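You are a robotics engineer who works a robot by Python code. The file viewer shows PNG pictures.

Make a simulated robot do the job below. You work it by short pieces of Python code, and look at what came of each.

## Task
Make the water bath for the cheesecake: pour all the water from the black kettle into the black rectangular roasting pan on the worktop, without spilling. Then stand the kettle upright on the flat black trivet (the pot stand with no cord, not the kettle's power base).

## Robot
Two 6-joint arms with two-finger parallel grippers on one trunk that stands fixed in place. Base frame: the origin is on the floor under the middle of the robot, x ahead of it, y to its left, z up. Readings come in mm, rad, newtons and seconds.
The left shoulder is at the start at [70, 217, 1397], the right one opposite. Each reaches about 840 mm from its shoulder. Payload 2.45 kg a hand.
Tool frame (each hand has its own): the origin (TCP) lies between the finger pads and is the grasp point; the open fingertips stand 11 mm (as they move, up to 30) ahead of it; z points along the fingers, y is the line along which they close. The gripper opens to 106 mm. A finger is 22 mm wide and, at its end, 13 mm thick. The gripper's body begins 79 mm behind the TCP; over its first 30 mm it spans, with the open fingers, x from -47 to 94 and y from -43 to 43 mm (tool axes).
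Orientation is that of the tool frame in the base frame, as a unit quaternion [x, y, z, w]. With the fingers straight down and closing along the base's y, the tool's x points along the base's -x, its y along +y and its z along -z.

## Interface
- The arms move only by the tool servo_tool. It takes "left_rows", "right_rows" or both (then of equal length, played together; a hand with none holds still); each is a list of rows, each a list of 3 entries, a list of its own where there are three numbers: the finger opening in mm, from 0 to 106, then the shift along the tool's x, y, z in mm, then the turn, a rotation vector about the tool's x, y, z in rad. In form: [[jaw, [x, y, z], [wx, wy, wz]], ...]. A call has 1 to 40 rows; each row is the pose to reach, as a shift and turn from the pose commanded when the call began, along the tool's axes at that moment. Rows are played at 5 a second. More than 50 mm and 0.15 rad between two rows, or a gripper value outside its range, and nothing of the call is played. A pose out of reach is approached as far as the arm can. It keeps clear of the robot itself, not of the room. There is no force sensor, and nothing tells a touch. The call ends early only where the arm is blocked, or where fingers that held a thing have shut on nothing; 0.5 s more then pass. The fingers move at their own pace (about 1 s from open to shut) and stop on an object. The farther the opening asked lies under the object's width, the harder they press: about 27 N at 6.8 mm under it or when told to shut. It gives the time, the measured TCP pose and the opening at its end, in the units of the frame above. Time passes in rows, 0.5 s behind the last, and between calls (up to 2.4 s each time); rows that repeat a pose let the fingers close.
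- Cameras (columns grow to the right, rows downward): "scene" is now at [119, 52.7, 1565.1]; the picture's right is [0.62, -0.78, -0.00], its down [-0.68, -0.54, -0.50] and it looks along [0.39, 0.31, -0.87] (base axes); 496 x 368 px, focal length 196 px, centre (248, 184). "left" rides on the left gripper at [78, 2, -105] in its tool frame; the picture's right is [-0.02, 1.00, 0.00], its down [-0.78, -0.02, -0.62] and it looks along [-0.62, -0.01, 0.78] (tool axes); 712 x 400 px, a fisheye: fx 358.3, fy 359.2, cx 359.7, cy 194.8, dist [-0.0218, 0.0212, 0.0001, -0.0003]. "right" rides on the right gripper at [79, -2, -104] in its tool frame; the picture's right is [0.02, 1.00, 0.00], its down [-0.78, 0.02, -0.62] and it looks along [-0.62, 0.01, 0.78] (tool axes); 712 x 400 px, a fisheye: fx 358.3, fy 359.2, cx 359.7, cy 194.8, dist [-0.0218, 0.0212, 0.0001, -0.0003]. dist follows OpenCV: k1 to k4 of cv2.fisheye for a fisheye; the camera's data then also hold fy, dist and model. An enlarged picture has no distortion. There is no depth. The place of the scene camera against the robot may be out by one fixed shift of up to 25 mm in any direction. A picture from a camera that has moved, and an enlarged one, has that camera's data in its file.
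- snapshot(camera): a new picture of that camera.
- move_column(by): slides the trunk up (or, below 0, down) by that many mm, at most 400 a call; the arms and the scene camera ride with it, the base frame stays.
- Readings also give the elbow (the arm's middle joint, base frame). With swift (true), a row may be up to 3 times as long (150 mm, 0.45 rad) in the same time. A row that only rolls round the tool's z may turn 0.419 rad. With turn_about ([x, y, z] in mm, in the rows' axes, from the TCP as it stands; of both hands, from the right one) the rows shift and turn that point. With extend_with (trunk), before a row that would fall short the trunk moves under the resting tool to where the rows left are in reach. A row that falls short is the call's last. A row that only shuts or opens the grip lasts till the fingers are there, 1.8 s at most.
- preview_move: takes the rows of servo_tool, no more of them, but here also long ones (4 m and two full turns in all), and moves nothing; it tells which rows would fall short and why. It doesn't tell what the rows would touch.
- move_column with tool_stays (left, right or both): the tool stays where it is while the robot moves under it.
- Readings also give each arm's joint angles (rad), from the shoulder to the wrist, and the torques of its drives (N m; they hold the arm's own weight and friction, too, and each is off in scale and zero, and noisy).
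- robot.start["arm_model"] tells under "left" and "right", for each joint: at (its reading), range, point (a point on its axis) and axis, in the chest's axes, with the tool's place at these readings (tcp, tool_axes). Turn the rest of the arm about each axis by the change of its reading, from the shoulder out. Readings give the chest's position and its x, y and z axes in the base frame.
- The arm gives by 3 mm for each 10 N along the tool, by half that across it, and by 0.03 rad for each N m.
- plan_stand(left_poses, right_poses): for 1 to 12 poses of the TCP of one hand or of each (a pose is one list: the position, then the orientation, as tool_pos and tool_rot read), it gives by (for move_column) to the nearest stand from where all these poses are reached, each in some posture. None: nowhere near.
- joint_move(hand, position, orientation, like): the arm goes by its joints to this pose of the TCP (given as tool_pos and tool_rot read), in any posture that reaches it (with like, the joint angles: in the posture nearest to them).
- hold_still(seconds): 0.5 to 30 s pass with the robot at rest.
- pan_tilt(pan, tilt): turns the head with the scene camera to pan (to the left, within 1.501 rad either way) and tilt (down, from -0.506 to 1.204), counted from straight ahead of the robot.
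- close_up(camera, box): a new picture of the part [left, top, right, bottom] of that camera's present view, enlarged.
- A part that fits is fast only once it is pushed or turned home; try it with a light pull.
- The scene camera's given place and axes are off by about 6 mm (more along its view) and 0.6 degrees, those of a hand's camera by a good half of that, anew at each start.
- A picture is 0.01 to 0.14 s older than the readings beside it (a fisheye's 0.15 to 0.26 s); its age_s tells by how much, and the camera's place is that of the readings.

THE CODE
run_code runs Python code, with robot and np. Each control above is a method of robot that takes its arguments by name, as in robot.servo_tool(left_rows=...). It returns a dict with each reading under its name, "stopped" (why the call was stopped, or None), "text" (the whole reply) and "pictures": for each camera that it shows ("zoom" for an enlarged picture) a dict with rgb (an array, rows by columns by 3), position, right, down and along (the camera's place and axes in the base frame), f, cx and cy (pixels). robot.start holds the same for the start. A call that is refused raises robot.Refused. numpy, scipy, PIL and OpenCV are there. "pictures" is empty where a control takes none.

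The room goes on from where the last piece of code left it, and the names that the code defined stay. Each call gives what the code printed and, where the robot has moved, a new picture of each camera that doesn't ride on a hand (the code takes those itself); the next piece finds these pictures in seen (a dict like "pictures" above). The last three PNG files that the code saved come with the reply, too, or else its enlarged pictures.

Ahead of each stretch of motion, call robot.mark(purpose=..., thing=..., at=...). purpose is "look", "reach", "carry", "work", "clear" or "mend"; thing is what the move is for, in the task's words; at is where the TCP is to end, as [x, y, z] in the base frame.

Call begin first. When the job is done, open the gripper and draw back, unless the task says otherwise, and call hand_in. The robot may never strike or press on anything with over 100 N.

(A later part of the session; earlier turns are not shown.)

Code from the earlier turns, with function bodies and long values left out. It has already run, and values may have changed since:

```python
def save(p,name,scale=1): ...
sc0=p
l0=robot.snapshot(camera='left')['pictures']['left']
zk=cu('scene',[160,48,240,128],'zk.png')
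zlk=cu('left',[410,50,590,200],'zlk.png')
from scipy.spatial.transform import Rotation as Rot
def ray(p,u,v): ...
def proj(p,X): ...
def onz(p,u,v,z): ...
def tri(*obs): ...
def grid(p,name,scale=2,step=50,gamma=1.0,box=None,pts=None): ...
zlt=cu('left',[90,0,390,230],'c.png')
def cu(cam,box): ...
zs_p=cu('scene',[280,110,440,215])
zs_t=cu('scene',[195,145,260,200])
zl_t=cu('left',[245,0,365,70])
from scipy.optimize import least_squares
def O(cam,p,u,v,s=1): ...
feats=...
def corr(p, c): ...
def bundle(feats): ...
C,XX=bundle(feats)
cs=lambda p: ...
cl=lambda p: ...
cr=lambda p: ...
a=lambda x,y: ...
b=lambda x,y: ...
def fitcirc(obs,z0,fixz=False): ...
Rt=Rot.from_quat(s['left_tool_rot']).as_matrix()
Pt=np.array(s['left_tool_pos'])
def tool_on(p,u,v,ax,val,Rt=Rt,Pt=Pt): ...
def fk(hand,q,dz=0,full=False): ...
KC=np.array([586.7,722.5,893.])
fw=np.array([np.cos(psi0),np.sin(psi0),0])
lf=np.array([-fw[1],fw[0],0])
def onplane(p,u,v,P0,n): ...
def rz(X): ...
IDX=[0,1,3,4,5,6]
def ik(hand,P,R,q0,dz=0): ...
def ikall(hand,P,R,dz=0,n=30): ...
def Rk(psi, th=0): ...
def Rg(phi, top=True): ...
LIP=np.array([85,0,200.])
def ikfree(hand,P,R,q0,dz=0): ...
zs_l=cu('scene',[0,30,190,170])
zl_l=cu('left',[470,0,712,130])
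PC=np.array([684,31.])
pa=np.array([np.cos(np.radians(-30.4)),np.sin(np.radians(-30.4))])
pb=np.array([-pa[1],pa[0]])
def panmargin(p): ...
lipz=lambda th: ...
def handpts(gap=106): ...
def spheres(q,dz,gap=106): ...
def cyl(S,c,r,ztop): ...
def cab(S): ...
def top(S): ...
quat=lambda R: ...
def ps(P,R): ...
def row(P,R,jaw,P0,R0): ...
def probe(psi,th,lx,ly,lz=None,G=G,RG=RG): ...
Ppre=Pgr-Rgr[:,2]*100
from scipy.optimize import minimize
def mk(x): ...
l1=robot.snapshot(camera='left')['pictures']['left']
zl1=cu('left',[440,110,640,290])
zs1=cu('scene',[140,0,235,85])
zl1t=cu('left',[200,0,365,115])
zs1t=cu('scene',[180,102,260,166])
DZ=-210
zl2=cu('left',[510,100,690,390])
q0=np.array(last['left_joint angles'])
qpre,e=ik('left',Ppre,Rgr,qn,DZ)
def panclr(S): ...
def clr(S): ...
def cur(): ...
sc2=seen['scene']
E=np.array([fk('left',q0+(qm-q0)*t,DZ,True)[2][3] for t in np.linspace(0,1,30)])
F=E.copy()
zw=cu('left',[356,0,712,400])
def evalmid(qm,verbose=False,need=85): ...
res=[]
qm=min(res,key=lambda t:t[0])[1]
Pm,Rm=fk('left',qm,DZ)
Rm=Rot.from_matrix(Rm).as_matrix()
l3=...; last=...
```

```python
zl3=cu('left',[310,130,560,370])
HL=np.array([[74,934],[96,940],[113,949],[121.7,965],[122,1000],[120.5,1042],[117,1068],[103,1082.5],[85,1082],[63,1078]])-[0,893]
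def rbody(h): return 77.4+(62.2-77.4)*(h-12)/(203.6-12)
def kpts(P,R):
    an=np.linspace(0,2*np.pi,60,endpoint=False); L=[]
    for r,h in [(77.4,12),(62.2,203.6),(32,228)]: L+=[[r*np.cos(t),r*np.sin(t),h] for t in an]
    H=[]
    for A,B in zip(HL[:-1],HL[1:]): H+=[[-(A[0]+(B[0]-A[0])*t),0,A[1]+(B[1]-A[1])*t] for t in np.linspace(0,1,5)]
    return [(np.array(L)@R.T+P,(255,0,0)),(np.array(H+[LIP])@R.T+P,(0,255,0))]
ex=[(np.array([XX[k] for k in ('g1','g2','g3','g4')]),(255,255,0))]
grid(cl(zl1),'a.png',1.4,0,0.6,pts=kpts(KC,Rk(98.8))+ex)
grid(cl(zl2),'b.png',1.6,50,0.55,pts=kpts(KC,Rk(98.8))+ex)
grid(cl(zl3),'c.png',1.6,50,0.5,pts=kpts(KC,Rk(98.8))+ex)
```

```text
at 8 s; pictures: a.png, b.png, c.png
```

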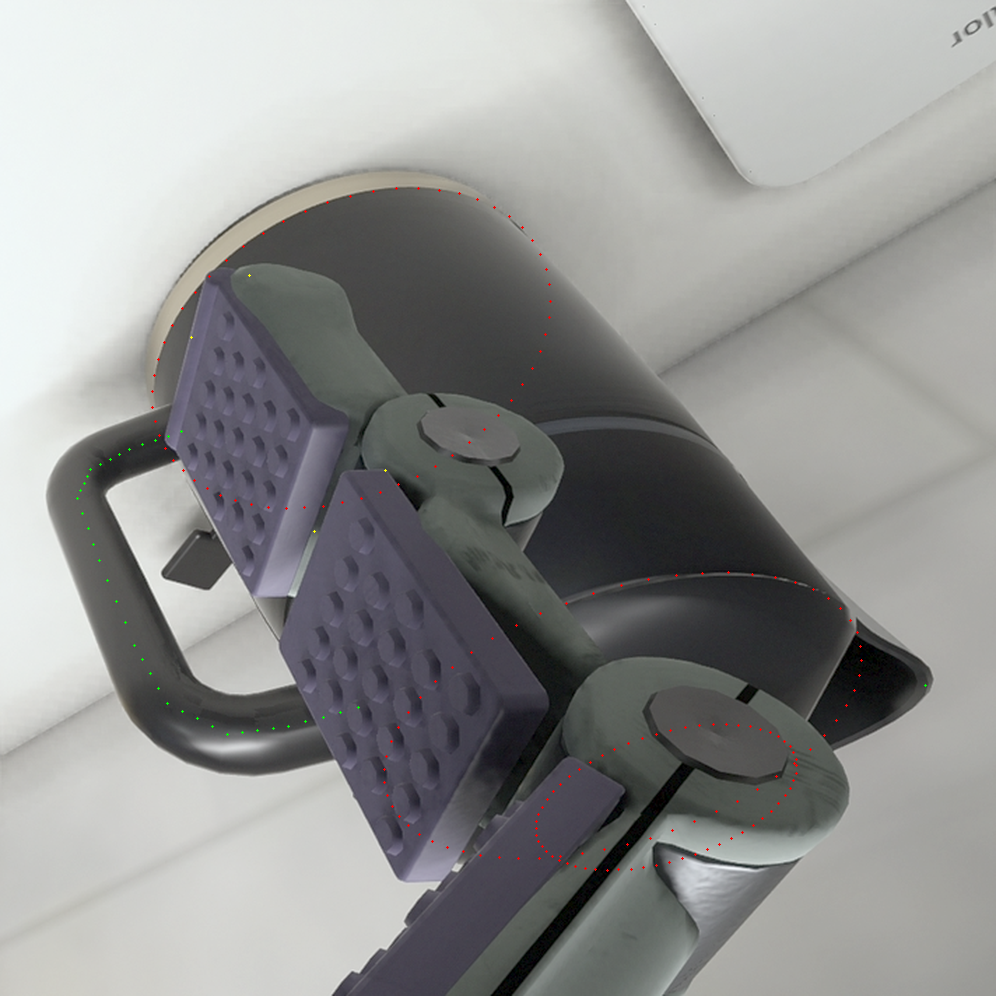

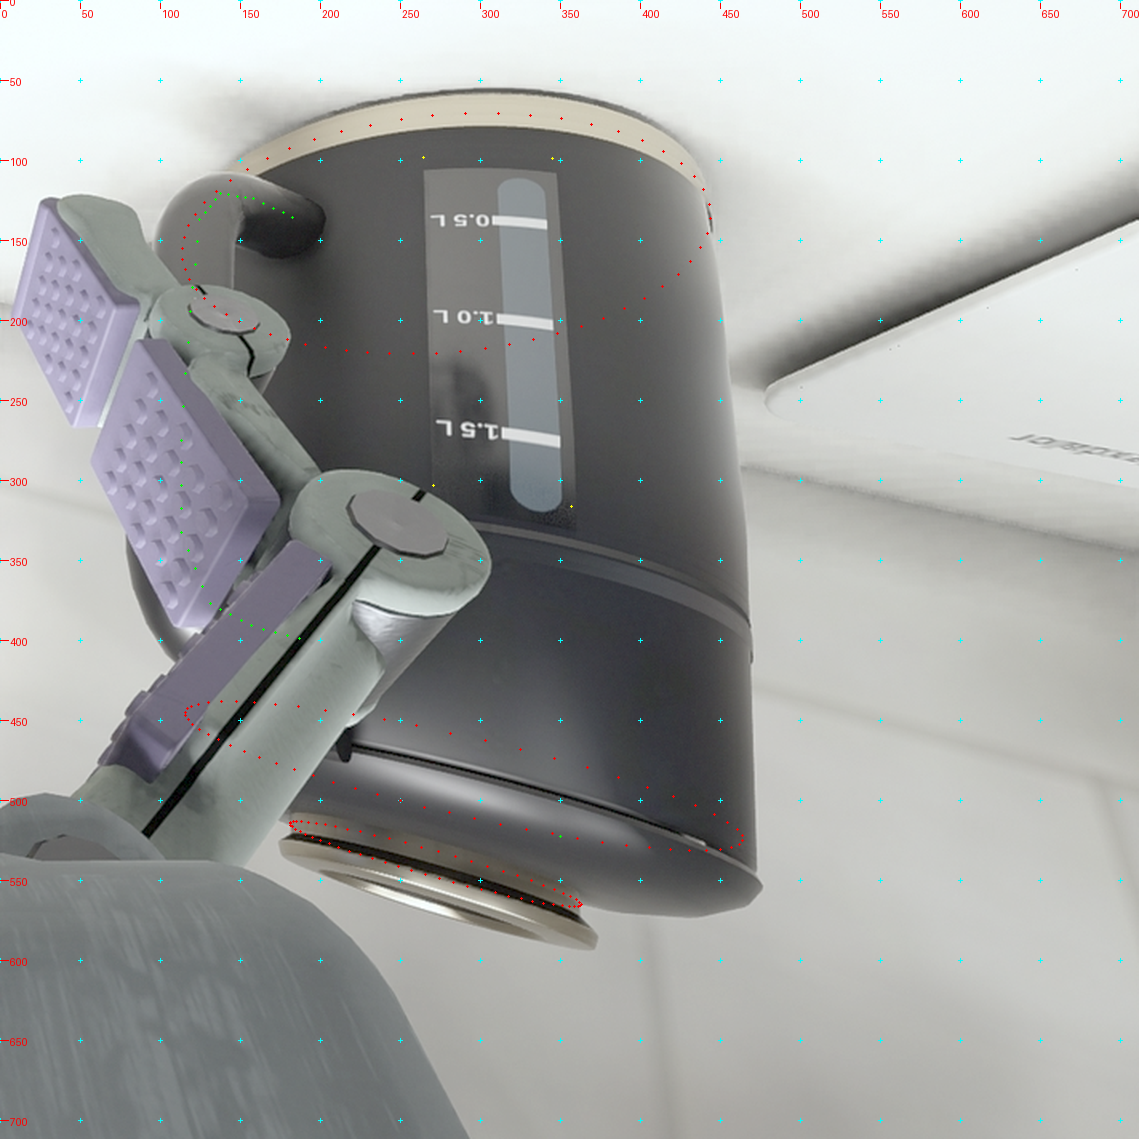

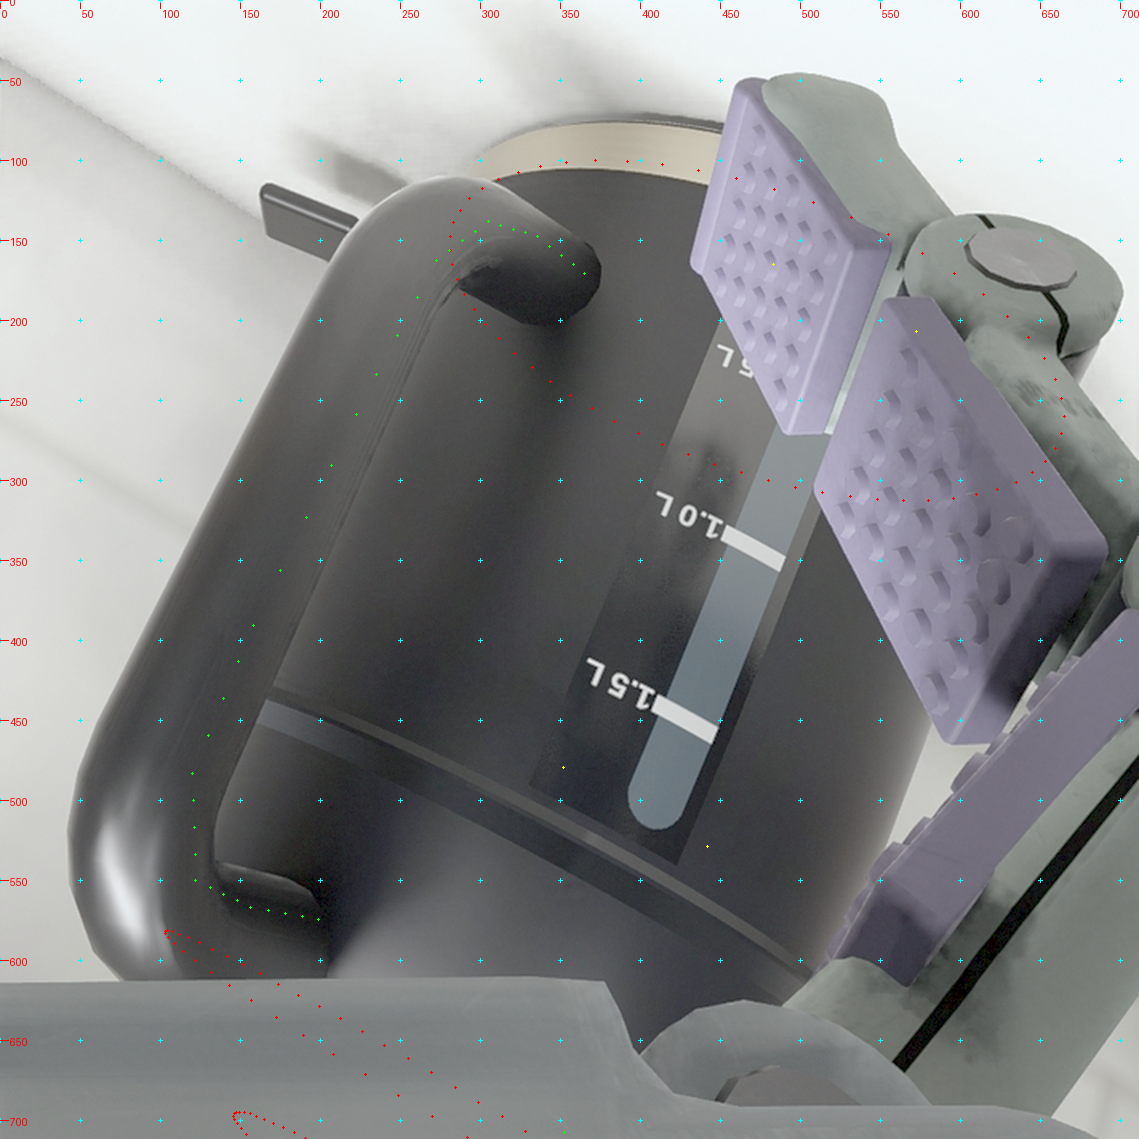

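```python
feats['g1']+=[O('l',zl2,577,530,1.6),O('l',zl3,677,865,1.6),O('s',zs1,493,362,2.4)]
feats['g2']+=[O('l',zl3,528,785,1.6)]
feats['g3']+=[O('l',zl2,556,173,1.6),O('s',zs1,593,731,2.4)]
feats['g4']+=[O('l',zl2,423,170,1.6),O('s',zs1,679,713,2.4)]
feats['m15a']=[O('l',zl2,560,441,1.6),O('l',zl3,715,736,1.6),O('l',zlk,*b(402,335)),O('s',zk,*a(393,644)),O('s',zs1,525,449,2.4)]
feats['m15b']=[O('l',zl2,502,432,1.6),O('l',zl3,657,703,1.6),O('l',zlk,*b(369,369)),O('s',zk,*a(432,637))]
feats['m10a']=[O('l',zl2,553,324,1.6),O('l',zl3,782,565,1.6),O('l',zlk,*b(362,277)),O('s',zk,*a(420,743)),O('s',zs1,558,569,2.4)]
feats['m10b']=[O('l',zl2,497,318,1.6),O('l',zl3,726,532,1.6),O('l',zlk,*b(330,310)),O('s',zk,*a(457,736))]
feats['T']=[O('l',l3,1036,401,1.5),O('l',zl_l,118,448,1.4),O('s',zs_l,852,540,2),O('l',l1,850,34,1.5)]
feats['h1']+=[O('s',zs1,570,59,2.4)]
np.set_printoptions(precision=3)
C,XX=bundle(feats)
np.set_printoptions(precision=1)
grid(cl(zl1t),'a.png',1.5,50,0.8,pts=[(np.array([XX[k] for k in XX if k[0]=='t']),(255,0,0))])
grid(cs(zs1t),'b.png',2,50,0.8,pts=[(np.array([XX[k] for k in XX if k[0]=='t']),(255,0,0))])
ZK=cs(zk);ZL=cl(zlk);Z1=cl(zl1);Z2=cl(zl2);Z3=cl(zl3);ZS=cs(zs1)
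sc=lambda p,L,k:[(p,(x/k,y/k)) for x,y in L]
print('goldtop',fitcirc([(ZK,a(*q)) for q in [(275,878),(320,903),(380,917),(440,919),(510,907),(580,877),(630,838)]]+[(ZL,b(*q)) for q in [(214,330),(245,245),(310,165),(400,104),(480,82),(550,82)]]+sc(Z2,[(255,173),(350,140),(480,126),(600,137),(680,175)],1.6)+sc(Z3,[(500,180),(600,168),(705,184)],1.6)+sc(Z1,[(155,380),(200,290),(290,220),(410,186),(470,194)],1.4),905))
print('bottom',fitcirc(sc(Z2,[(300,122),(400,95),(490,88),(600,102),(660,130)],1.6)+sc(Z3,[(550,119),(640,113),(715,122)],1.6)+sc(Z1,[(210,252),(270,205),(330,178)],1.4)+sc(ZS,[(520,817),(590,822),(680,807),(740,785)],2.4),895))
print('lidline',fitcirc([(ZK,a(*q)) for q in [(110,305),(165,340),(230,358),(300,360),(380,343),(440,318),(517,235)]]+[(ZL,b(*q)) for q in [(445,628),(470,580),(540,510),(610,462),(680,434),(750,423),(810,423)]]+sc(Z2,[(360,752),(500,783),(620,817),(700,845)],1.6)+sc(Z1,[(600,592),(720,574),(820,590)],1.4),1100))
```

```text
g1 [ 541.6  668.7 1039. ] [0.5, 0.2, 0.9, 1.0, 0.5]
g2 [ 566.3  654.  1039. ] [0.3, 0.4, 0.1]
g3 [537.4 663.3 930.2] [0.7, 0.5, 0.5, 0.4]
g4 [564.5 648.5 929.7] [0.4, 0.3, 0.5, 0.5]
h1 [ 584.1  652.2 1104.8] [1.6, 0.5, 1.2]
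h2 [ 613.1  658.  1102.7] [0.8, 0.8]
r1 [871.  -27.2 959.7] [0.6, 0.6]
r2 [861.5 -33.  934.4] [0.1, 0.1]
r3 [841.5 -78.6 958.6] [0.6, 0.5, 0.6]
r4 [842.7 -69.1 933.2] [0.3, 0.3]
hobf [ 858.8 -234.4  899.3] [0.8, 1.7, 2.0]
hobb [1215.1  125.2  899.4] [1.2, 0.6, 1.8]
hobpk [1288.    30.5  942.5] [0.4, 0.4]
t4f [462.4 433.1 913.1] [0.5, 0.5]
t4n [347.4 318.4 911. ] [0.1, 0.1]
t1f [486.5 370.2 912.4] [0.3, 0.3]
t1n [412.1 294.9 910.3] [0.8, 0.8]
t7f [400.5 457.4 910.9] [0.3, 0.3]
spot [630.5  49.5 907.1] [0.4, 0.4]
hobpk2 [1138.7   28.2  941.5] [0.6, 0.9, 0.5]
m15a [ 542.8  665.8 1015.7] [0.9, 0.8, 0.4, 0.4, 0.5]
m15b [ 552.5  659.1 1015.7] [1.0, 0.6, 0.0, 0.5]
m10a [542.  664.4 980.9] [0.8, 0.8, 0.4, 0.6, 0.5]
m10b [551.9 657.7 980.6] [1.0, 0.7, 0.2, 0.4]
T [369.3 731.  909.7] [0.9, 1.2, 1.9, 1.8]
{'s': array([16.845,  2.69 ,  2.817, -0.011, -0.013, -0.009]), 'l': array([ 0.59 , -0.089,  7.361, -0.007,  0.004, -0.006]), 'r': array([ 4.371, 14.078,  3.919, -0.002,  0.003, -0.005])}
goldtop (array([588.6, 722.3,  77. , 911.6]), np.float64(2.7921392351150303))
bottom (array([589.7, 724.4,  79.3, 896.1]), np.float64(2.4250015853553464))
lidline (array([ 584.8,  718.3,   63.3, 1105. ]), np.float64(6.351636994490072))
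at 8 s; pictures: a.png, b.png
```

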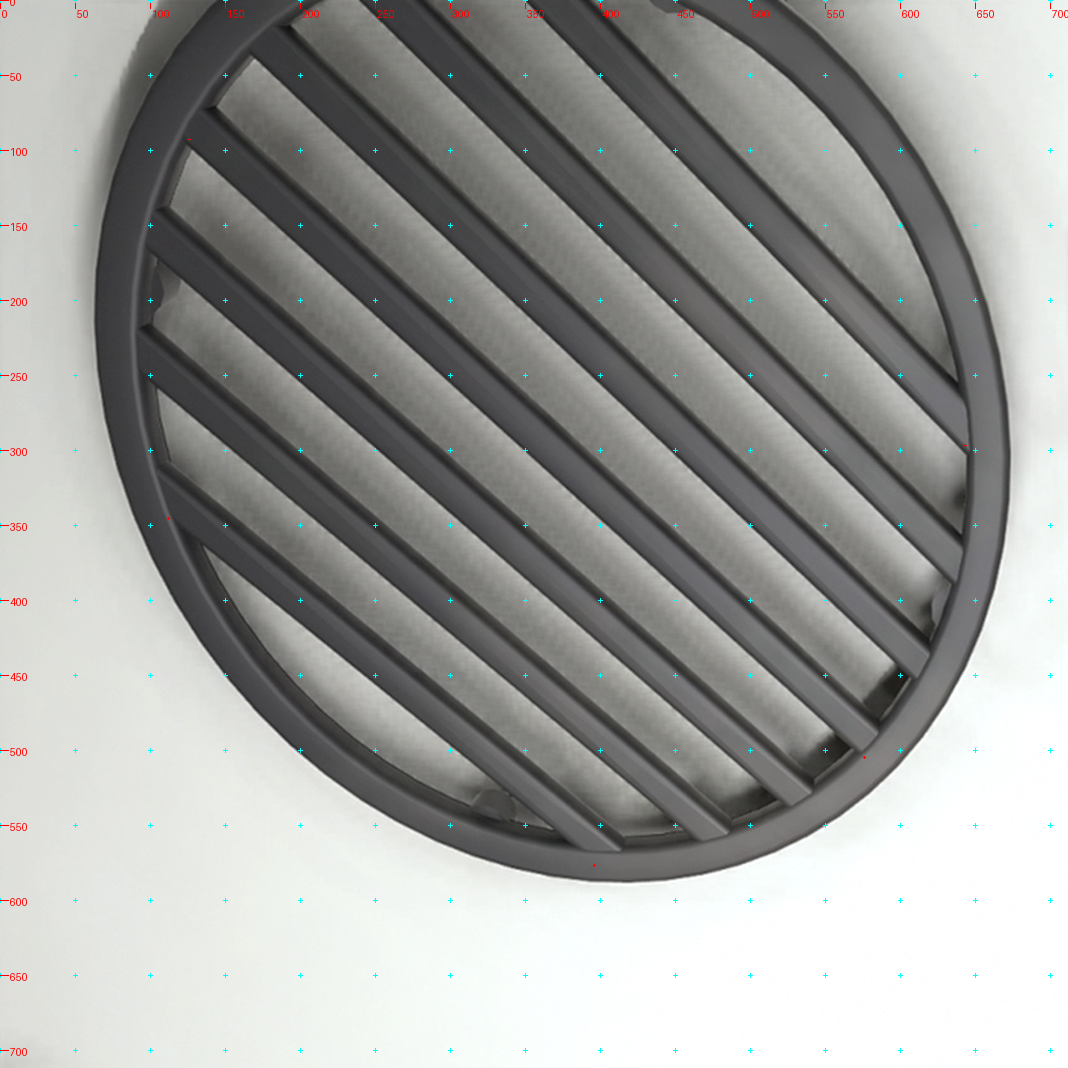

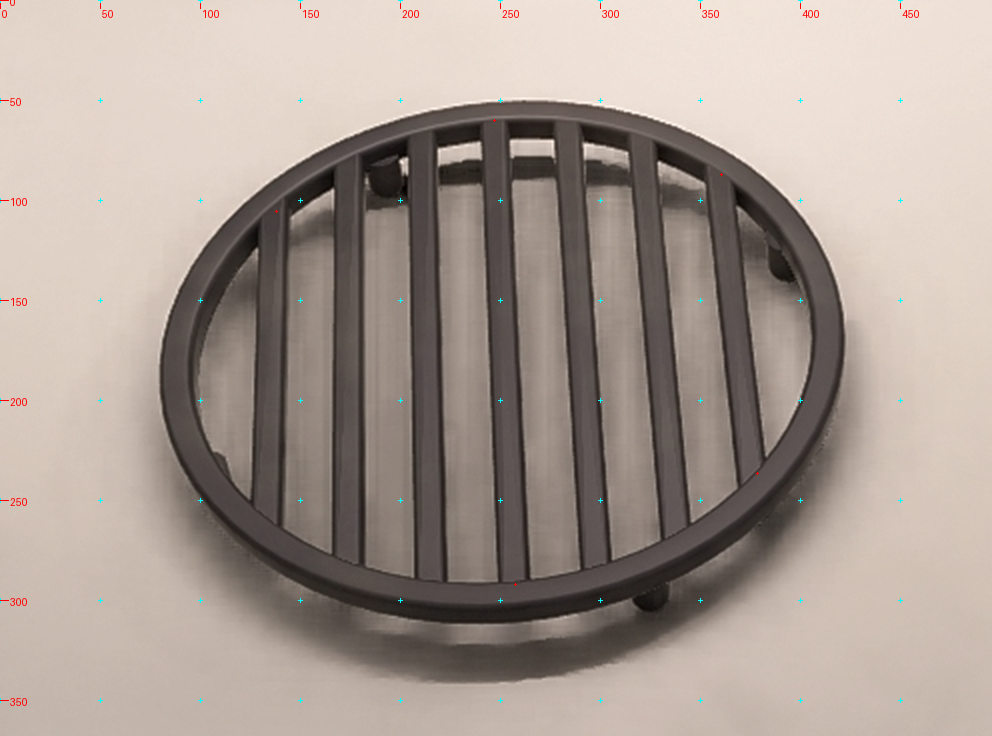

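```python
zfa=cu('left',[90,135,250,310]); grid(zfa,'a.png',1.5,50,0.6)
zfb=cu('left',[465,130,625,305]); grid(zfb,'b.png',1.5,50,0.6)
P3,R3=cur()
for p in (l0,):
    print(Rt.T@(p['position']-Pt))
print(R3.T@(l3['position']-P3),(R3.T@l3['along']).round(4).tolist(),(R3.T@l3['right']).round(4).tolist())
```

```text
[  76.9    3.2 -105.5]
[  78.1    2.6 -104.8] [-0.6194, -0.0141, 0.7849] [-0.0198, 0.9998, 0.0021]
at 8 s; pictures: a.png, b.png
```

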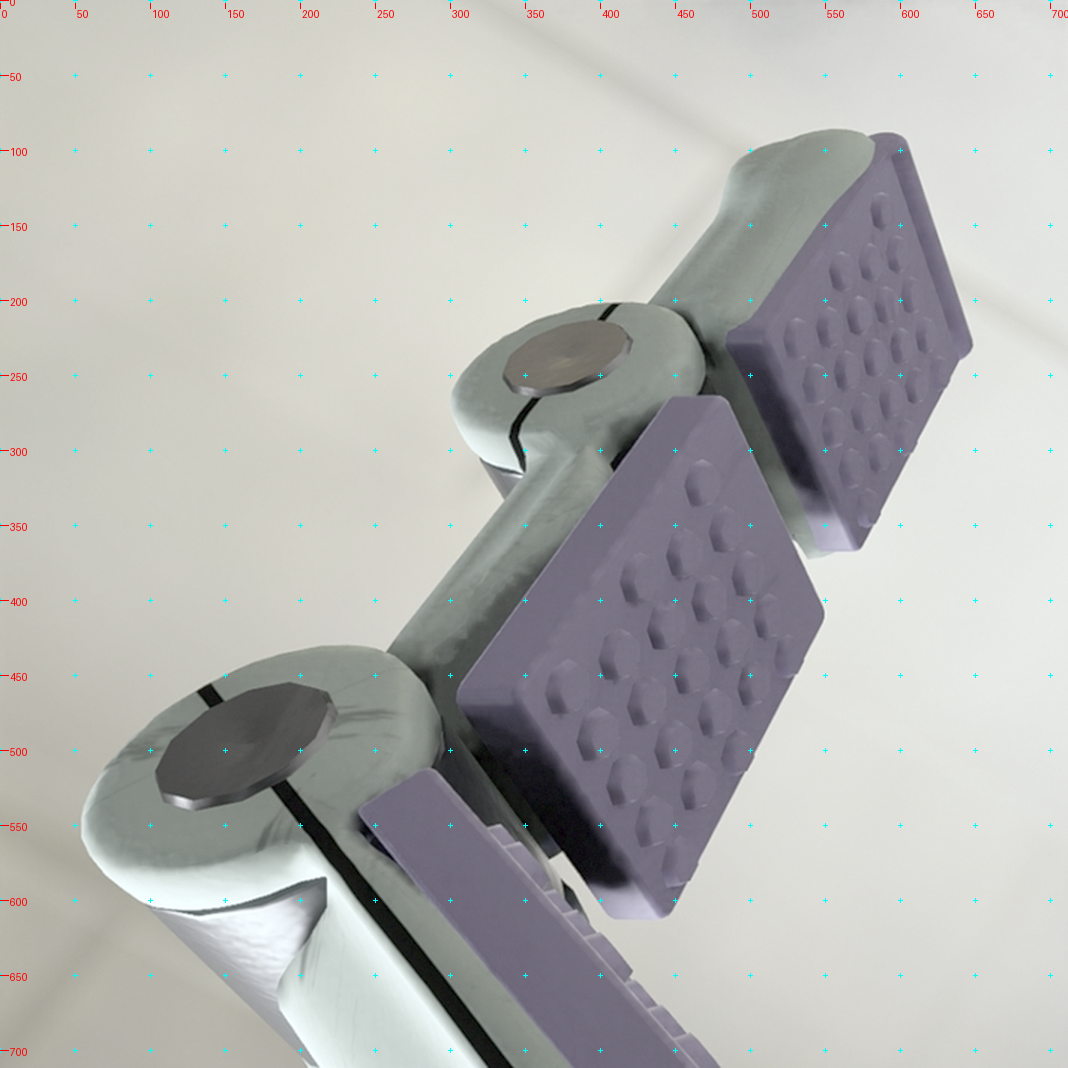

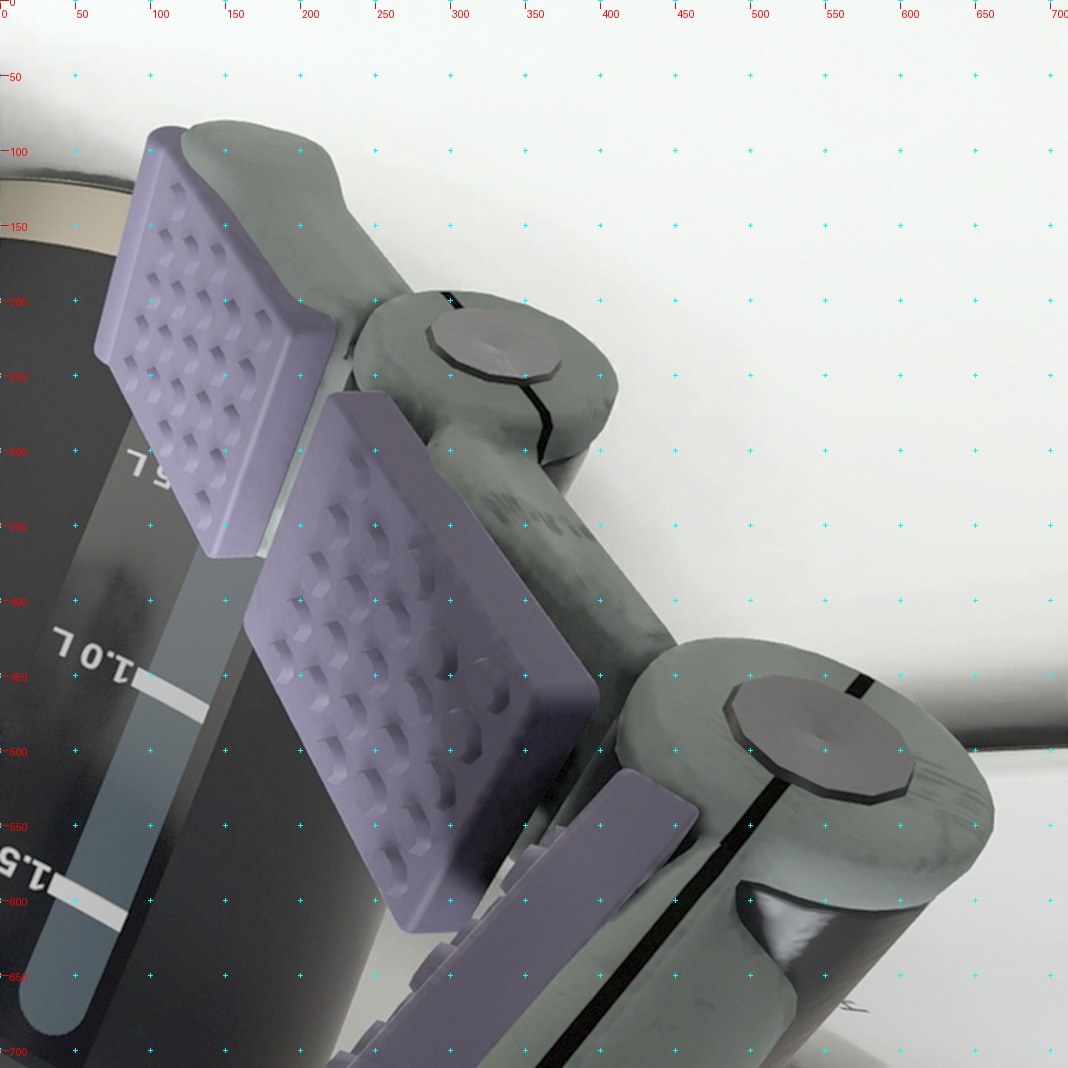

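```python
feats['t4f']+=[O('l',zl1t,870,742,1.5),O('s',zs1t,495,120,2)]
feats['t4n']+=[O('l',zl1t,198,122,1.5),O('s',zs1t,514,581,2)]
feats['t1f']+=[O('l',zl1t,602,850,1.5),O('s',zs1t,720,173,2)]
feats['t1n']+=[O('l',zl1t,175,503,1.5),O('s',zs1t,753,472,2)]
feats['t7f']+=[O('l',zl1t,967,425,1.5),O('s',zs1t,275,210,2)]
FP=[(zfa,906,136,1,-1,0),(zfa,974,347,-1,-1,0),(zfa,763,342,1,-1,1),(zfa,860,550,-1,-1,1),(zfa,724,395,1,-1,2),(zfa,826,614,-1,-1,2),(zfa,520,690,1,-1,3),(zfa,668,919,-1,-1,3),
(zfb,151,129,1,1,0),(zfb,93,353,-1,1,0),(zfb,292,322,1,1,1),(zfb,210,558,-1,1,1),(zfb,331,392,1,1,2),(zfb,243,624,-1,1,2),(zfb,537,690,1,1,3),(zfb,405,934,-1,1,3)]
CAP=[(zfa,567,356,-1,0),(zfb,494,343,1,0),(zfa,246,744,-1,1),(zfb,818,737,1,1)]
vkey=lambda p:tuple(np.round(p['position'],0))
def bundle2(feats):
    names=list(feats); views=sorted({vkey(o[1]) for n in names for o in feats[n]})
    X0=np.array([tri(*[o[1:] for o in feats[n]])[0] for n in names])
    sig={'s':np.r_[[14]*3,[0.008]*3],'l':np.r_[2,2,3.5,[0.005]*3],'r':np.r_[2,2,3.5,[0.005]*3]}; sv=np.r_[[0.8]*3,[0.0025]*3]
    nv=len(views); f0=np.array([11,53,54,10.5,-19,-24,-51,13,68,-19,13,68,-52.]); fs=np.array([0.7,0.4,0.8,0.7,5,5,5,3,5,5,3,5,5.])
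    def camdir(p,u,v):
        M=np.stack([p['right'],p['down'],p['along']],1); return M,M.T@ray(p,u,v)[1]
    ob=[(i,'slr'.index(c),views.index(vkey(p)),p['position'],*camdir(p,u,v)) for i,n in enumerate(names) for c,p,u,v in feats[n]]
    I,CI,VI,PO,MM,DD=[np.array(t) for t in zip(*ob)]
    fo=[camdir(t[0],t[1]/1.5,t[2]/1.5)[1] for t in FP+CAP]; Mf=R3.T@camdir(zfa,0,0)[0]; pf=np.array([78,2.4,-104.9])
    def unpack(x): return np.array([x[i*6:i*6+6]*sig[k] for i,k in enumerate('slr')]),x[18:18+6*nv].reshape(-1,6)*sv,f0+fs*x[18+6*nv:31+6*nv],x[31+6*nv:].reshape(-1,3)
    def f(x):
        Cc,V,F,X=unpack(x); c=Cc[CI]+V[VI]
        w=np.einsum('nji,nj->ni',MM,X[I]-PO)-c[:,:3]; w/=np.linalg.norm(w,axis=1)[:,None]
        r1=(w-Rot.from_rotvec(c[:,3:]).apply(DD))/0.001
        Q=np.array([[sx*F[0],sy*(F[1] if k==0 else F[2]),F[3+k]] for _,_,_,sx,sy,k in FP]+[[F[7+3*k],sy*F[8+3*k],F[9+3*k]] for _,_,_,sy,k in CAP])
        w=(Q-pf)@Mf-Cc[1,:3]; w/=np.linalg.norm(w,axis=1)[:,None]
        r2=(w-Rot.from_rotvec(Cc[1,3:]).apply(np.array(fo)))/0.003
        return np.r_[x[:31+6*nv],r1.ravel(),r2.ravel()]
    res=least_squares(f,np.r_[np.zeros(31+6*nv),X0.ravel()],x_scale='jac')
    Cc,V,F,X=unpack(res.x); print('cost',res.cost,len(res.fun)-len(res.x)); print(Cc.round(4).tolist(),F.round(1)); print((V/sv).round(1))
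    return dict(zip('slr',Cc)),dict(zip(views,V)),dict(zip(names,X))
C,VV,XX=bundle2(feats)
for k,v in XX.items(): print(k,v)
cs=lambda p:corr(p,C['s']+VV.get(vkey(p),0)); cl=lambda p:corr(p,C['l']+VV.get(vkey(p),0)); cr=lambda p:corr(p,C['r']+VV.get(vkey(p),0))
ZK=cs(zk);ZL=cl(zlk);Z1=cl(zl1);Z2=cl(zl2);Z3=cl(zl3);ZS=cs(zs1)
print('goldtop',fitcirc([(ZK,a(*q)) for q in [(275,878),(320,903),(380,917),(440,919),(510,907),(580,877),(630,838)]]+[(ZL,b(*q)) for q in [(214,330),(245,245),(310,165),(400,104),(480,82),(550,82)]]+sc(Z2,[(255,173),(350,140),(480,126),(600,137),(680,175)],1.6)+sc(Z3,[(500,180),(600,168),(705,184)],1.6)+sc(Z1,[(155,380),(200,290),(290,220),(410,186),(470,194)],1.4),905))
print('bottom',fitcirc(sc(Z2,[(300,122),(400,95),(490,88),(600,102),(660,130)],1.6)+sc(Z3,[(550,119),(640,113),(715,122)],1.6)+sc(Z1,[(210,252),(270,205),(330,178)],1.4)+sc(ZS,[(520,817),(590,822),(680,807),(740,785)],2.4),895))
print('lidline',fitcirc([(ZK,a(*q)) for q in [(110,305),(165,340),(230,358),(300,360),(380,343),(440,318),(517,235)]]+[(ZL,b(*q)) for q in [(445,628),(470,580),(540,510),(610,462),(680,434),(750,423),(810,423)]]+sc(Z2,[(360,752),(500,783),(620,817),(700,845)],1.6)+sc(Z1,[(600,592),(720,574),(820,590)],1.4),1100))
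```

```text
cost 36.79923029008677 240
[[7.4368, 5.8185, -2.0408, -0.0118, -0.0078, 0.0056], [1.6014, 0.8326, 2.0385, -0.0033, -0.0051, 0.0065], [1.2375, 2.2375, 1.2395, -0.0039, 0.0013, 0.0036]] [ 10.8  53.   54.5  10.4 -15.9 -22.6 -48.   12.1  65.5 -20.   12.4  65.7 -52.4]
[[-0.1  0.3 -0.2 -0.3 -0.3  0.5]
 [ 0.1 -0.3  0.2 -0.2 -0.  -0.3]
 [-0.4  1.3 -0.6 -1.2 -0.3 -0.3]
 [-0.2 -0.6 -0.2 -0.2 -0.1  0.6]
 [ 1.   0.7  0.4 -0.4  0.   0.7]
 [-0.3 -1.4  0.5  1.1 -0.5 -0.9]
 [ 0.2  0.4  0.1 -0.4  0.1  0.4]]
g1 [ 540.5  666.3 1042.1]
g2 [ 564.9  651.7 1042.3]
g3 [536.3 662.1 932. ]
g4 [563.2 646.7 931.3]
h1 [ 583.5  650.  1107.1]
h2 [ 612.2  655.1 1105.3]
r1 [859.2 -33.6 960. ]
r2 [849.8 -39.2 934.9]
r3 [827.7 -85.  960.5]
r4 [830.5 -74.9 934. ]
hobf [ 840.5 -237.8  904.8]
hobb [1199.7  113.8  902.7]
hobpk [1271.7   18.1  945.4]
t4f [457.  432.5 915.8]
t4n [340.1 319.8 914.6]
t1f [480.1 369.5 915.1]
t1n [404.2 295.4 914. ]
t7f [394.8 457.2 914.9]
spot [623.   47.  904.4]
hobpk2 [1122.8   18.2  944.2]
m15a [ 541.4  663.4 1018.9]
m15b [ 551.   656.6 1018.7]
m10a [540.4 661.9 984.2]
m10b [550.2 655.3 983.8]
T [368.9 730.2 916. ]
goldtop (array([587.6, 718.5,  75.8, 914.5]), np.float64(1.5047938093422317))
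bottom (array([588.3, 719.5,  75.6, 897.8]), np.float64(1.197309732371437))
lidline (array([ 585.7,  715.5,   62.2, 1106.8]), np.float64(2.318881755389718))
at 8 s; pictures: none, as the robot has not moved
```

```python
KC=np.array([587.4,718.2,899.5])
sil=sc(Z3,[(320,278),(200,512),(100,725),(430,325),(330,560),(240,765)],1.6)+sc(Z1,[(60,545),(110,660),(118,525),(175,640)],1.4)+sc(ZS,[(745,280),(800,560),(822,275),(868,540)],2.4)+[(ZK,a(*q)) for q in [(625,485),(675,710),(697,480),(738,700)]]+[(ZL,b(*q)) for q in [(75,535),(120,640),(150,505),(200,615)]]
def fbar(x):
    out=[]
    for p,(u,v) in sil:
        o,d=ray(p,u,v); o=o-[x[0],x[1],1010]
        T=lambda w:np.array([(w@fw-x[4]*w[2])/x[2],w@lf/x[3]])
        o2,d2=T(o),T(d); out.append((abs(o2[0]*d2[1]-o2[1]*d2[0])/np.linalg.norm(d2)-1)*11)
    return out
r=least_squares(fbar,[605,600,11,11,0]); print(r.x.round(3).tolist(),r.fun)
d=KC[:2]-r.x[:2]; print(np.hypot(*d),np.degrees(np.arctan2(d[1],d[0])))
sp=tri((ZK,*a(85,163)),(ZL,*b(1053,590)),(Z1,932/1.4,682/1.4)); print('spout',sp,np.degrees(np.arctan2(*(sp[0][:2]-r.x[:2])[::-1])))
print('switch',tri((Z1,163/1.4,573/1.4),(Z3,265/1.6,228/1.6)),tri((Z1,207/1.4,590/1.4),(Z3,265/1.6,228/1.6)),tri((Z1,163/1.4,573/1.4),(ZS,903/2.4,555/2.4)))
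print('trivet',fitcirc(sc(cs(zs_t),[(195,360),(250,205),(380,113),(515,92),(680,130),(775,230),(801,335)],2)+sc(cl(zl_t),[(135,430),(300,650),(550,735),(800,620),(929,300),(870,70)],1.4)+sc(cl(zl1t),[(95,310),(230,680),(620,882),(1009,470),(800,50)],1.5),912))
PS=cs(zs_p);PL=cl(zlt)
for z in (970,):
    print(' s',[((onz(PS,x/2.5,y/2.5,z)[:2]-PC)@np.stack([pa,pb],1)) for x,y in [(120,313),(590,163),(720,196),(965,455),(950,550),(400,762),(270,728),(70,400)]])
    print(' l',[((onz(PL,x/1.5,y/1.5,z)[:2]-PC)@np.stack([pa,pb],1)) for x,y in [(232,520),(222,830),(310,487),(610,622),(643,710),(350,920)]])
PSI=np.degrees(np.arctan2(d[1],d[0])); fw=Rk(PSI)[:,0]; lf=Rk(PSI)[:,1]
print([rz(onplane(ZL,*b(*q),KC,lf)) for q in [(238,411),(170,430),(120,452),(98,480),(115,545),(150,620),(180,668),(250,690),(320,680),(400,662)]])
print([rz(onplane(Z1,x/1.4,y/1.4,KC,lf)) for x,y in [(172,436),(130,449),(95,466),(77,495),(90,540),(140,650)]])
print([rz(onplane(ZS,x/2.4,y/2.4,KC,lf)) for x,y in [(750,632),(790,630),(825,613),(837,580),(828,520),(785,280)]])
```

```text
[606.762, 600.636, 10.667, 11.842, 0.048] [ 0.1  0.5 -0.4 -1.   0.3  1.   0.7 -0.6 -0.7  0.4 -0.4  1.3  1.1 -0.1 -0.9 -0.9 -0.5 -1.1 -0.1 -0.1  0.8 -0.3]
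119.14764616921909 99.35236954287174
spout (array([ 573.1,  799.3, 1100.6]), [1.1, 0.5, 1.3]) 99.61851885893181
switch (array([679.1, 653.8, 941.3]), [2.0, 2.0]) (array([703.2, 682.9, 926. ]), [0.7, 0.7]) (array([693.7, 661.5, 924.7]), [1.1, 1.1])
trivet (array([399.1, 376.4,  88.4, 917.4]), np.float64(2.3174300811221684))
 s [array([-140.9,  135.8]), array([141.5, 135.2]), array([190. ,  89.9]), array([188.8, -89.3]), array([ 144.3, -128.7]), array([-147. , -127.5]), array([-190. ,  -93.4]), array([-189.3,   96. ])]
 l [array([-147.7, -127.5]), array([ 137.3, -129.1]), array([-193.6,  -85.7]), array([-192.1,   99.1]), array([-134.5,  137.5]), array([197.3, -29.5])]
[array([ 73., 943.]), array([ 94.1, 947.4]), array([110.5, 955.5]), array([119.4, 969.9]), array([ 121., 1008.]), array([ 118.9, 1048.9]), array([ 115.8, 1073.4]), array([ 101.3, 1087.9]), array([  84.3, 1088.5]), array([  64.2, 1086.3])]
[array([ 77.6, 944.3]), array([ 94.7, 948.4]), array([109.7, 955.4]), array([119.9, 970.6]), array([120.8, 995.8]), array([ 117.3, 1050.4])]
[array([ 75.2, 944. ]), array([ 93.9, 949.4]), array([111. , 959.4]), array([118.7, 972.1]), array([119.2, 991. ]), array([ 118.1, 1057.7])]
at 8 s; pictures: none, as the robot has not moved
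```

```python
from scipy.spatial.transform import Slerp
from scipy.interpolate import PchipInterpolator,CubicSpline
np.set_printoptions(precision=2)
PSI=99.4; PHI=31; G=np.array([-104.5,0,66.]); RG=Rg(PHI,False); LIP=np.array([83,0,201.])
TR=np.array([398.8,376.3,916.5]); PC=np.array([685.,35.]); PH=(190,132)
HL=np.array([[75,44.5],[94,49],[110,56.5],[119.5,71.5],[120.3,96],[118,150],[115,174],[101,188.5],[84,189],[64,187]])
Rgr=Rk(PSI)@RG; Pgr=KC+Rk(PSI)@G
def ss(t): t=np.clip(t,0,1); return t*t*(3-2*t)
def bez(Ps,t):
    Ps=[np.array(p,float) for p in Ps]
    while len(Ps)>1: Ps=[p*(1-t)+q*t for p,q in zip(Ps[:-1],Ps[1:])]
    return Ps[0]
def check(path,P0,R0,q,dz,clear=True):
    for i,(P,R,j) in enumerate(path):
        qq,e=ik('left',P,R,q,dz)
        S,_,_,pts=spheres(qq,dz,max(j,23))
        print(i+1,P.round(),int(j),'step %.0f %.3f'%(np.linalg.norm(P-P0),Rot.from_matrix(R0.T@R).magnitude()),qq[IDX],'dq %.2f e %.1f'%(np.abs(qq-q).max(),e),np.round(clr(S)) if clear else '',pts[3][2].round())
        q,P0,R0=qq,P,R
    return q
Pc,Rc=cur()
Pend=Pgr-Rgr[:,2]*14
N=22; sl=Slerp([0,1],Rot.from_matrix([Rc,Rgr])); path=[]
for i in range(1,N+1):
    t=i/N; u=ss(t)
    path.append((bez([Pc,Pgr-Rgr[:,2]*135+[-10,0,0],Pgr-Rgr[:,2]*120,Pend],u),sl(ss(t/0.78)).as_matrix(),106-51*ss(t/0.6)))
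check(path,Pc,Rc,np.array(last['left_joint angles']),-211)
rows=[row(P,R,j,Pc,Rc) for P,R,j in path]
print(robot.preview_move(left_rows=rows)['text'])
```

```text
1 [ 566.  496. 1032.] 105 step 1 0.010 [ 0.35  1.1   1.8   0.8  -1.44  1.41] dq 0.08 e 0.0 [ 85.  89. 176.] 1069.0
2 [ 569.  496. 1032.] 102 step 2 0.029 [ 0.39  1.03  1.79  0.72 -1.5   1.38] dq 0.07 e 0.0 [ 83.  90. 175.] 1057.0
3 [ 572.  497. 1032.] 99 step 4 0.045 [ 0.45  0.95  1.77  0.61 -1.57  1.35] dq 0.11 e 0.0 [ 81.  83. 174.] 1043.0
4 [ 577.  497. 1033.] 94 step 5 0.059 [ 0.51  0.85  1.75  0.48 -1.65  1.3 ] dq 0.14 e 0.0 [ 77.  69. 173.] 1029.0
5 [ 582.  498. 1033.] 89 step 5 0.070 [ 0.56  0.75  1.71  0.32 -1.71  1.25] dq 0.16 e 0.0 [ 74.  58. 172.] 1018.0
6 [ 588.  500. 1032.] 83 step 6 0.079 [ 0.62  0.65  1.66  0.15 -1.76  1.2 ] dq 0.17 e 0.0 [ 70.  51. 172.] 1011.0
7 [ 593.  502. 1032.] 78 step 6 0.085 [ 0.67  0.56  1.6  -0.02 -1.79  1.16] dq 0.17 e 0.0 [ 65.  46. 172.] 1008.0
8 [ 598.  504. 1031.] 72 step 6 0.089 [ 0.72  0.49  1.53 -0.18 -1.79  1.13] dq 0.16 e 0.0 [ 61.  39. 172.] 1008.0
9 [ 603.  508. 1029.] 67 step 6 0.090 [ 0.76  0.42  1.45 -0.33 -1.79  1.12] dq 0.15 e 0.0 [ 56.  38. 172.] 1011.0
10 [ 607.  512. 1027.] 62 step 6 0.089 [ 0.8   0.37  1.36 -0.46 -1.77  1.12] dq 0.13 e 0.0 [ 51.  41. 174.] 1016.0
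11 [ 609.  518. 1024.] 58 step 7 0.086 [ 0.85  0.34  1.26 -0.57 -1.75  1.14] dq 0.11 e 0.0 [ 46.  47. 177.] 1022.0
12 [ 612.  525. 1020.] 56 step 8 0.080 [ 0.89  0.31  1.16 -0.67 -1.73  1.17] dq 0.10 e 0.0 [ 39.  54. 181.] 1030.0
13 [ 613.  532. 1016.] 55 step 9 0.071 [ 0.92  0.3   1.05 -0.74 -1.71  1.21] dq 0.11 e 0.0 [ 33.  47. 187.] 1039.0
14 [ 613.  541. 1010.] 55 step 10 0.061 [ 0.96  0.29  0.95 -0.8  -1.69  1.26] dq 0.11 e 0.0 [ 26.  38. 193.] 1048.0
15 [ 613.  551. 1004.] 55 step 11 0.047 [ 1.    0.29  0.85 -0.84 -1.66  1.3 ] dq 0.10 e 0.0 [ 19.  35. 200.] 1057.0
16 [612. 561. 998.] 55 step 12 0.031 [ 1.03  0.3   0.76 -0.86 -1.64  1.34] dq 0.09 e 0.0 [ 13.  30. 207.] 1065.0
17 [611. 572. 992.] 55 step 12 0.013 [ 1.04  0.31  0.7  -0.87 -1.61  1.36] dq 0.06 e 0.0 [  8.  29. 213.] 1070.0
18 [610. 582. 986.] 55 step 12 0.000 [ 1.05  0.33  0.67 -0.86 -1.58  1.38] dq 0.03 e 0.0 [  8.  28. 218.] 1072.0
19 [609. 590. 981.] 55 step 10 0.000 [ 1.06  0.34  0.64 -0.85 -1.55  1.39] dq 0.03 e 0.0 [  7.  28. 222.] 1074.0
20 [607. 597. 976.] 55 step 8 0.000 [ 1.06  0.35  0.61 -0.85 -1.53  1.4 ] dq 0.03 e 0.0 [  9.  30. 226.] 1076.0
21 [607. 602. 974.] 55 step 5 0.000 [ 1.07  0.35  0.59 -0.85 -1.52  1.41] dq 0.02 e 0.0 [ 10.  31. 228.] 1078.0
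22 [606. 603. 973.] 55 step 2 0.000 [ 1.07  0.36  0.58 -0.85 -1.51  1.41] dq 0.01 e 0.0 [ 11.  31. 229.] 1079.0
every row is in reach
at 8 s; pictures: scene
```

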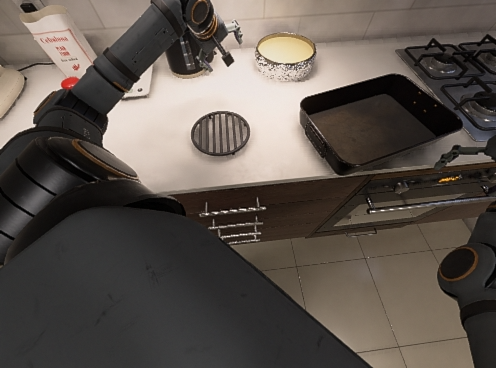

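```python
robot.mark(purpose='reach',thing='black kettle',at=Pgr.tolist())
last=robot.servo_tool(left_rows=rows)
print(last['text'])
Pc,Rc=cur(); print(Pc-Pend,Rot.from_matrix(Rc@Rgr.T).as_rotvec().round(4).tolist())
tq_empty=[last['left_joint torques']]
l4=robot.snapshot(camera='left')['pictures']['left']; grid(cl(l4),'a.png',1.6,50,0.55,pts=kpts(KC,Rk(PSI)))
zl4=cu('left',[230,90,490,360]); grid(cl(zl4),'b.png',1.5,50,0.5,pts=kpts(KC,Rk(PSI)))
zs4=cu('scene',[175,25,255,85]); grid(cs(zs4),'c.png',2.2,50,0.55,pts=kpts(KC,Rk(PSI)))
```

```text
time: 13.0
left_tool_pos: [605.3, 604.4, 974.1]
left_tool_rot: [0.663, -0.563, -0.374, -0.32]
left_finger_gap: 56.1
left_joint angles: [1.019, 0.368, 0.0, 0.684, -0.826, -1.545, 1.377]
left_joint torques: [18.24, 4.84, 0.3, 6.4, -1.23, 0.38, 0.19]
left_elbow: [320.0, 324.6, 1066.0]
right_tool_pos: [641.9, -216.0, 940.5]
right_tool_rot: [0.0, 1.0, -0.001, -0.001]
right_finger_gap: 106.1
right_joint angles: [0.984, 0.0, 0.0, 1.04, -0.002, -2.023, 0.0]
right_joint torques: [15.91, 0.01, 0.16, 8.88, 0.1, 0.14, -0.13]
right_elbow: [331.7, -217.2, 1047.6]
left joints allow a turn about the tool's z of: [4.363, -1.571]
trunk travel left (down, up): [-660.0, 280.0]
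chest position: [5.3, 1.5, 1186.9]
chest axes: [[1.0, 0.0, -0.0042], [0.0, 1.0, -0.0008], [0.0042, 0.0008, 1.0]]
head pan, tilt: [0.67, 1.047]
[-1.13  1.14  1.39] [0.0007, -0.0031, -0.0031]
at 13 s; pictures: scene, a.png, b.png, c.png
```

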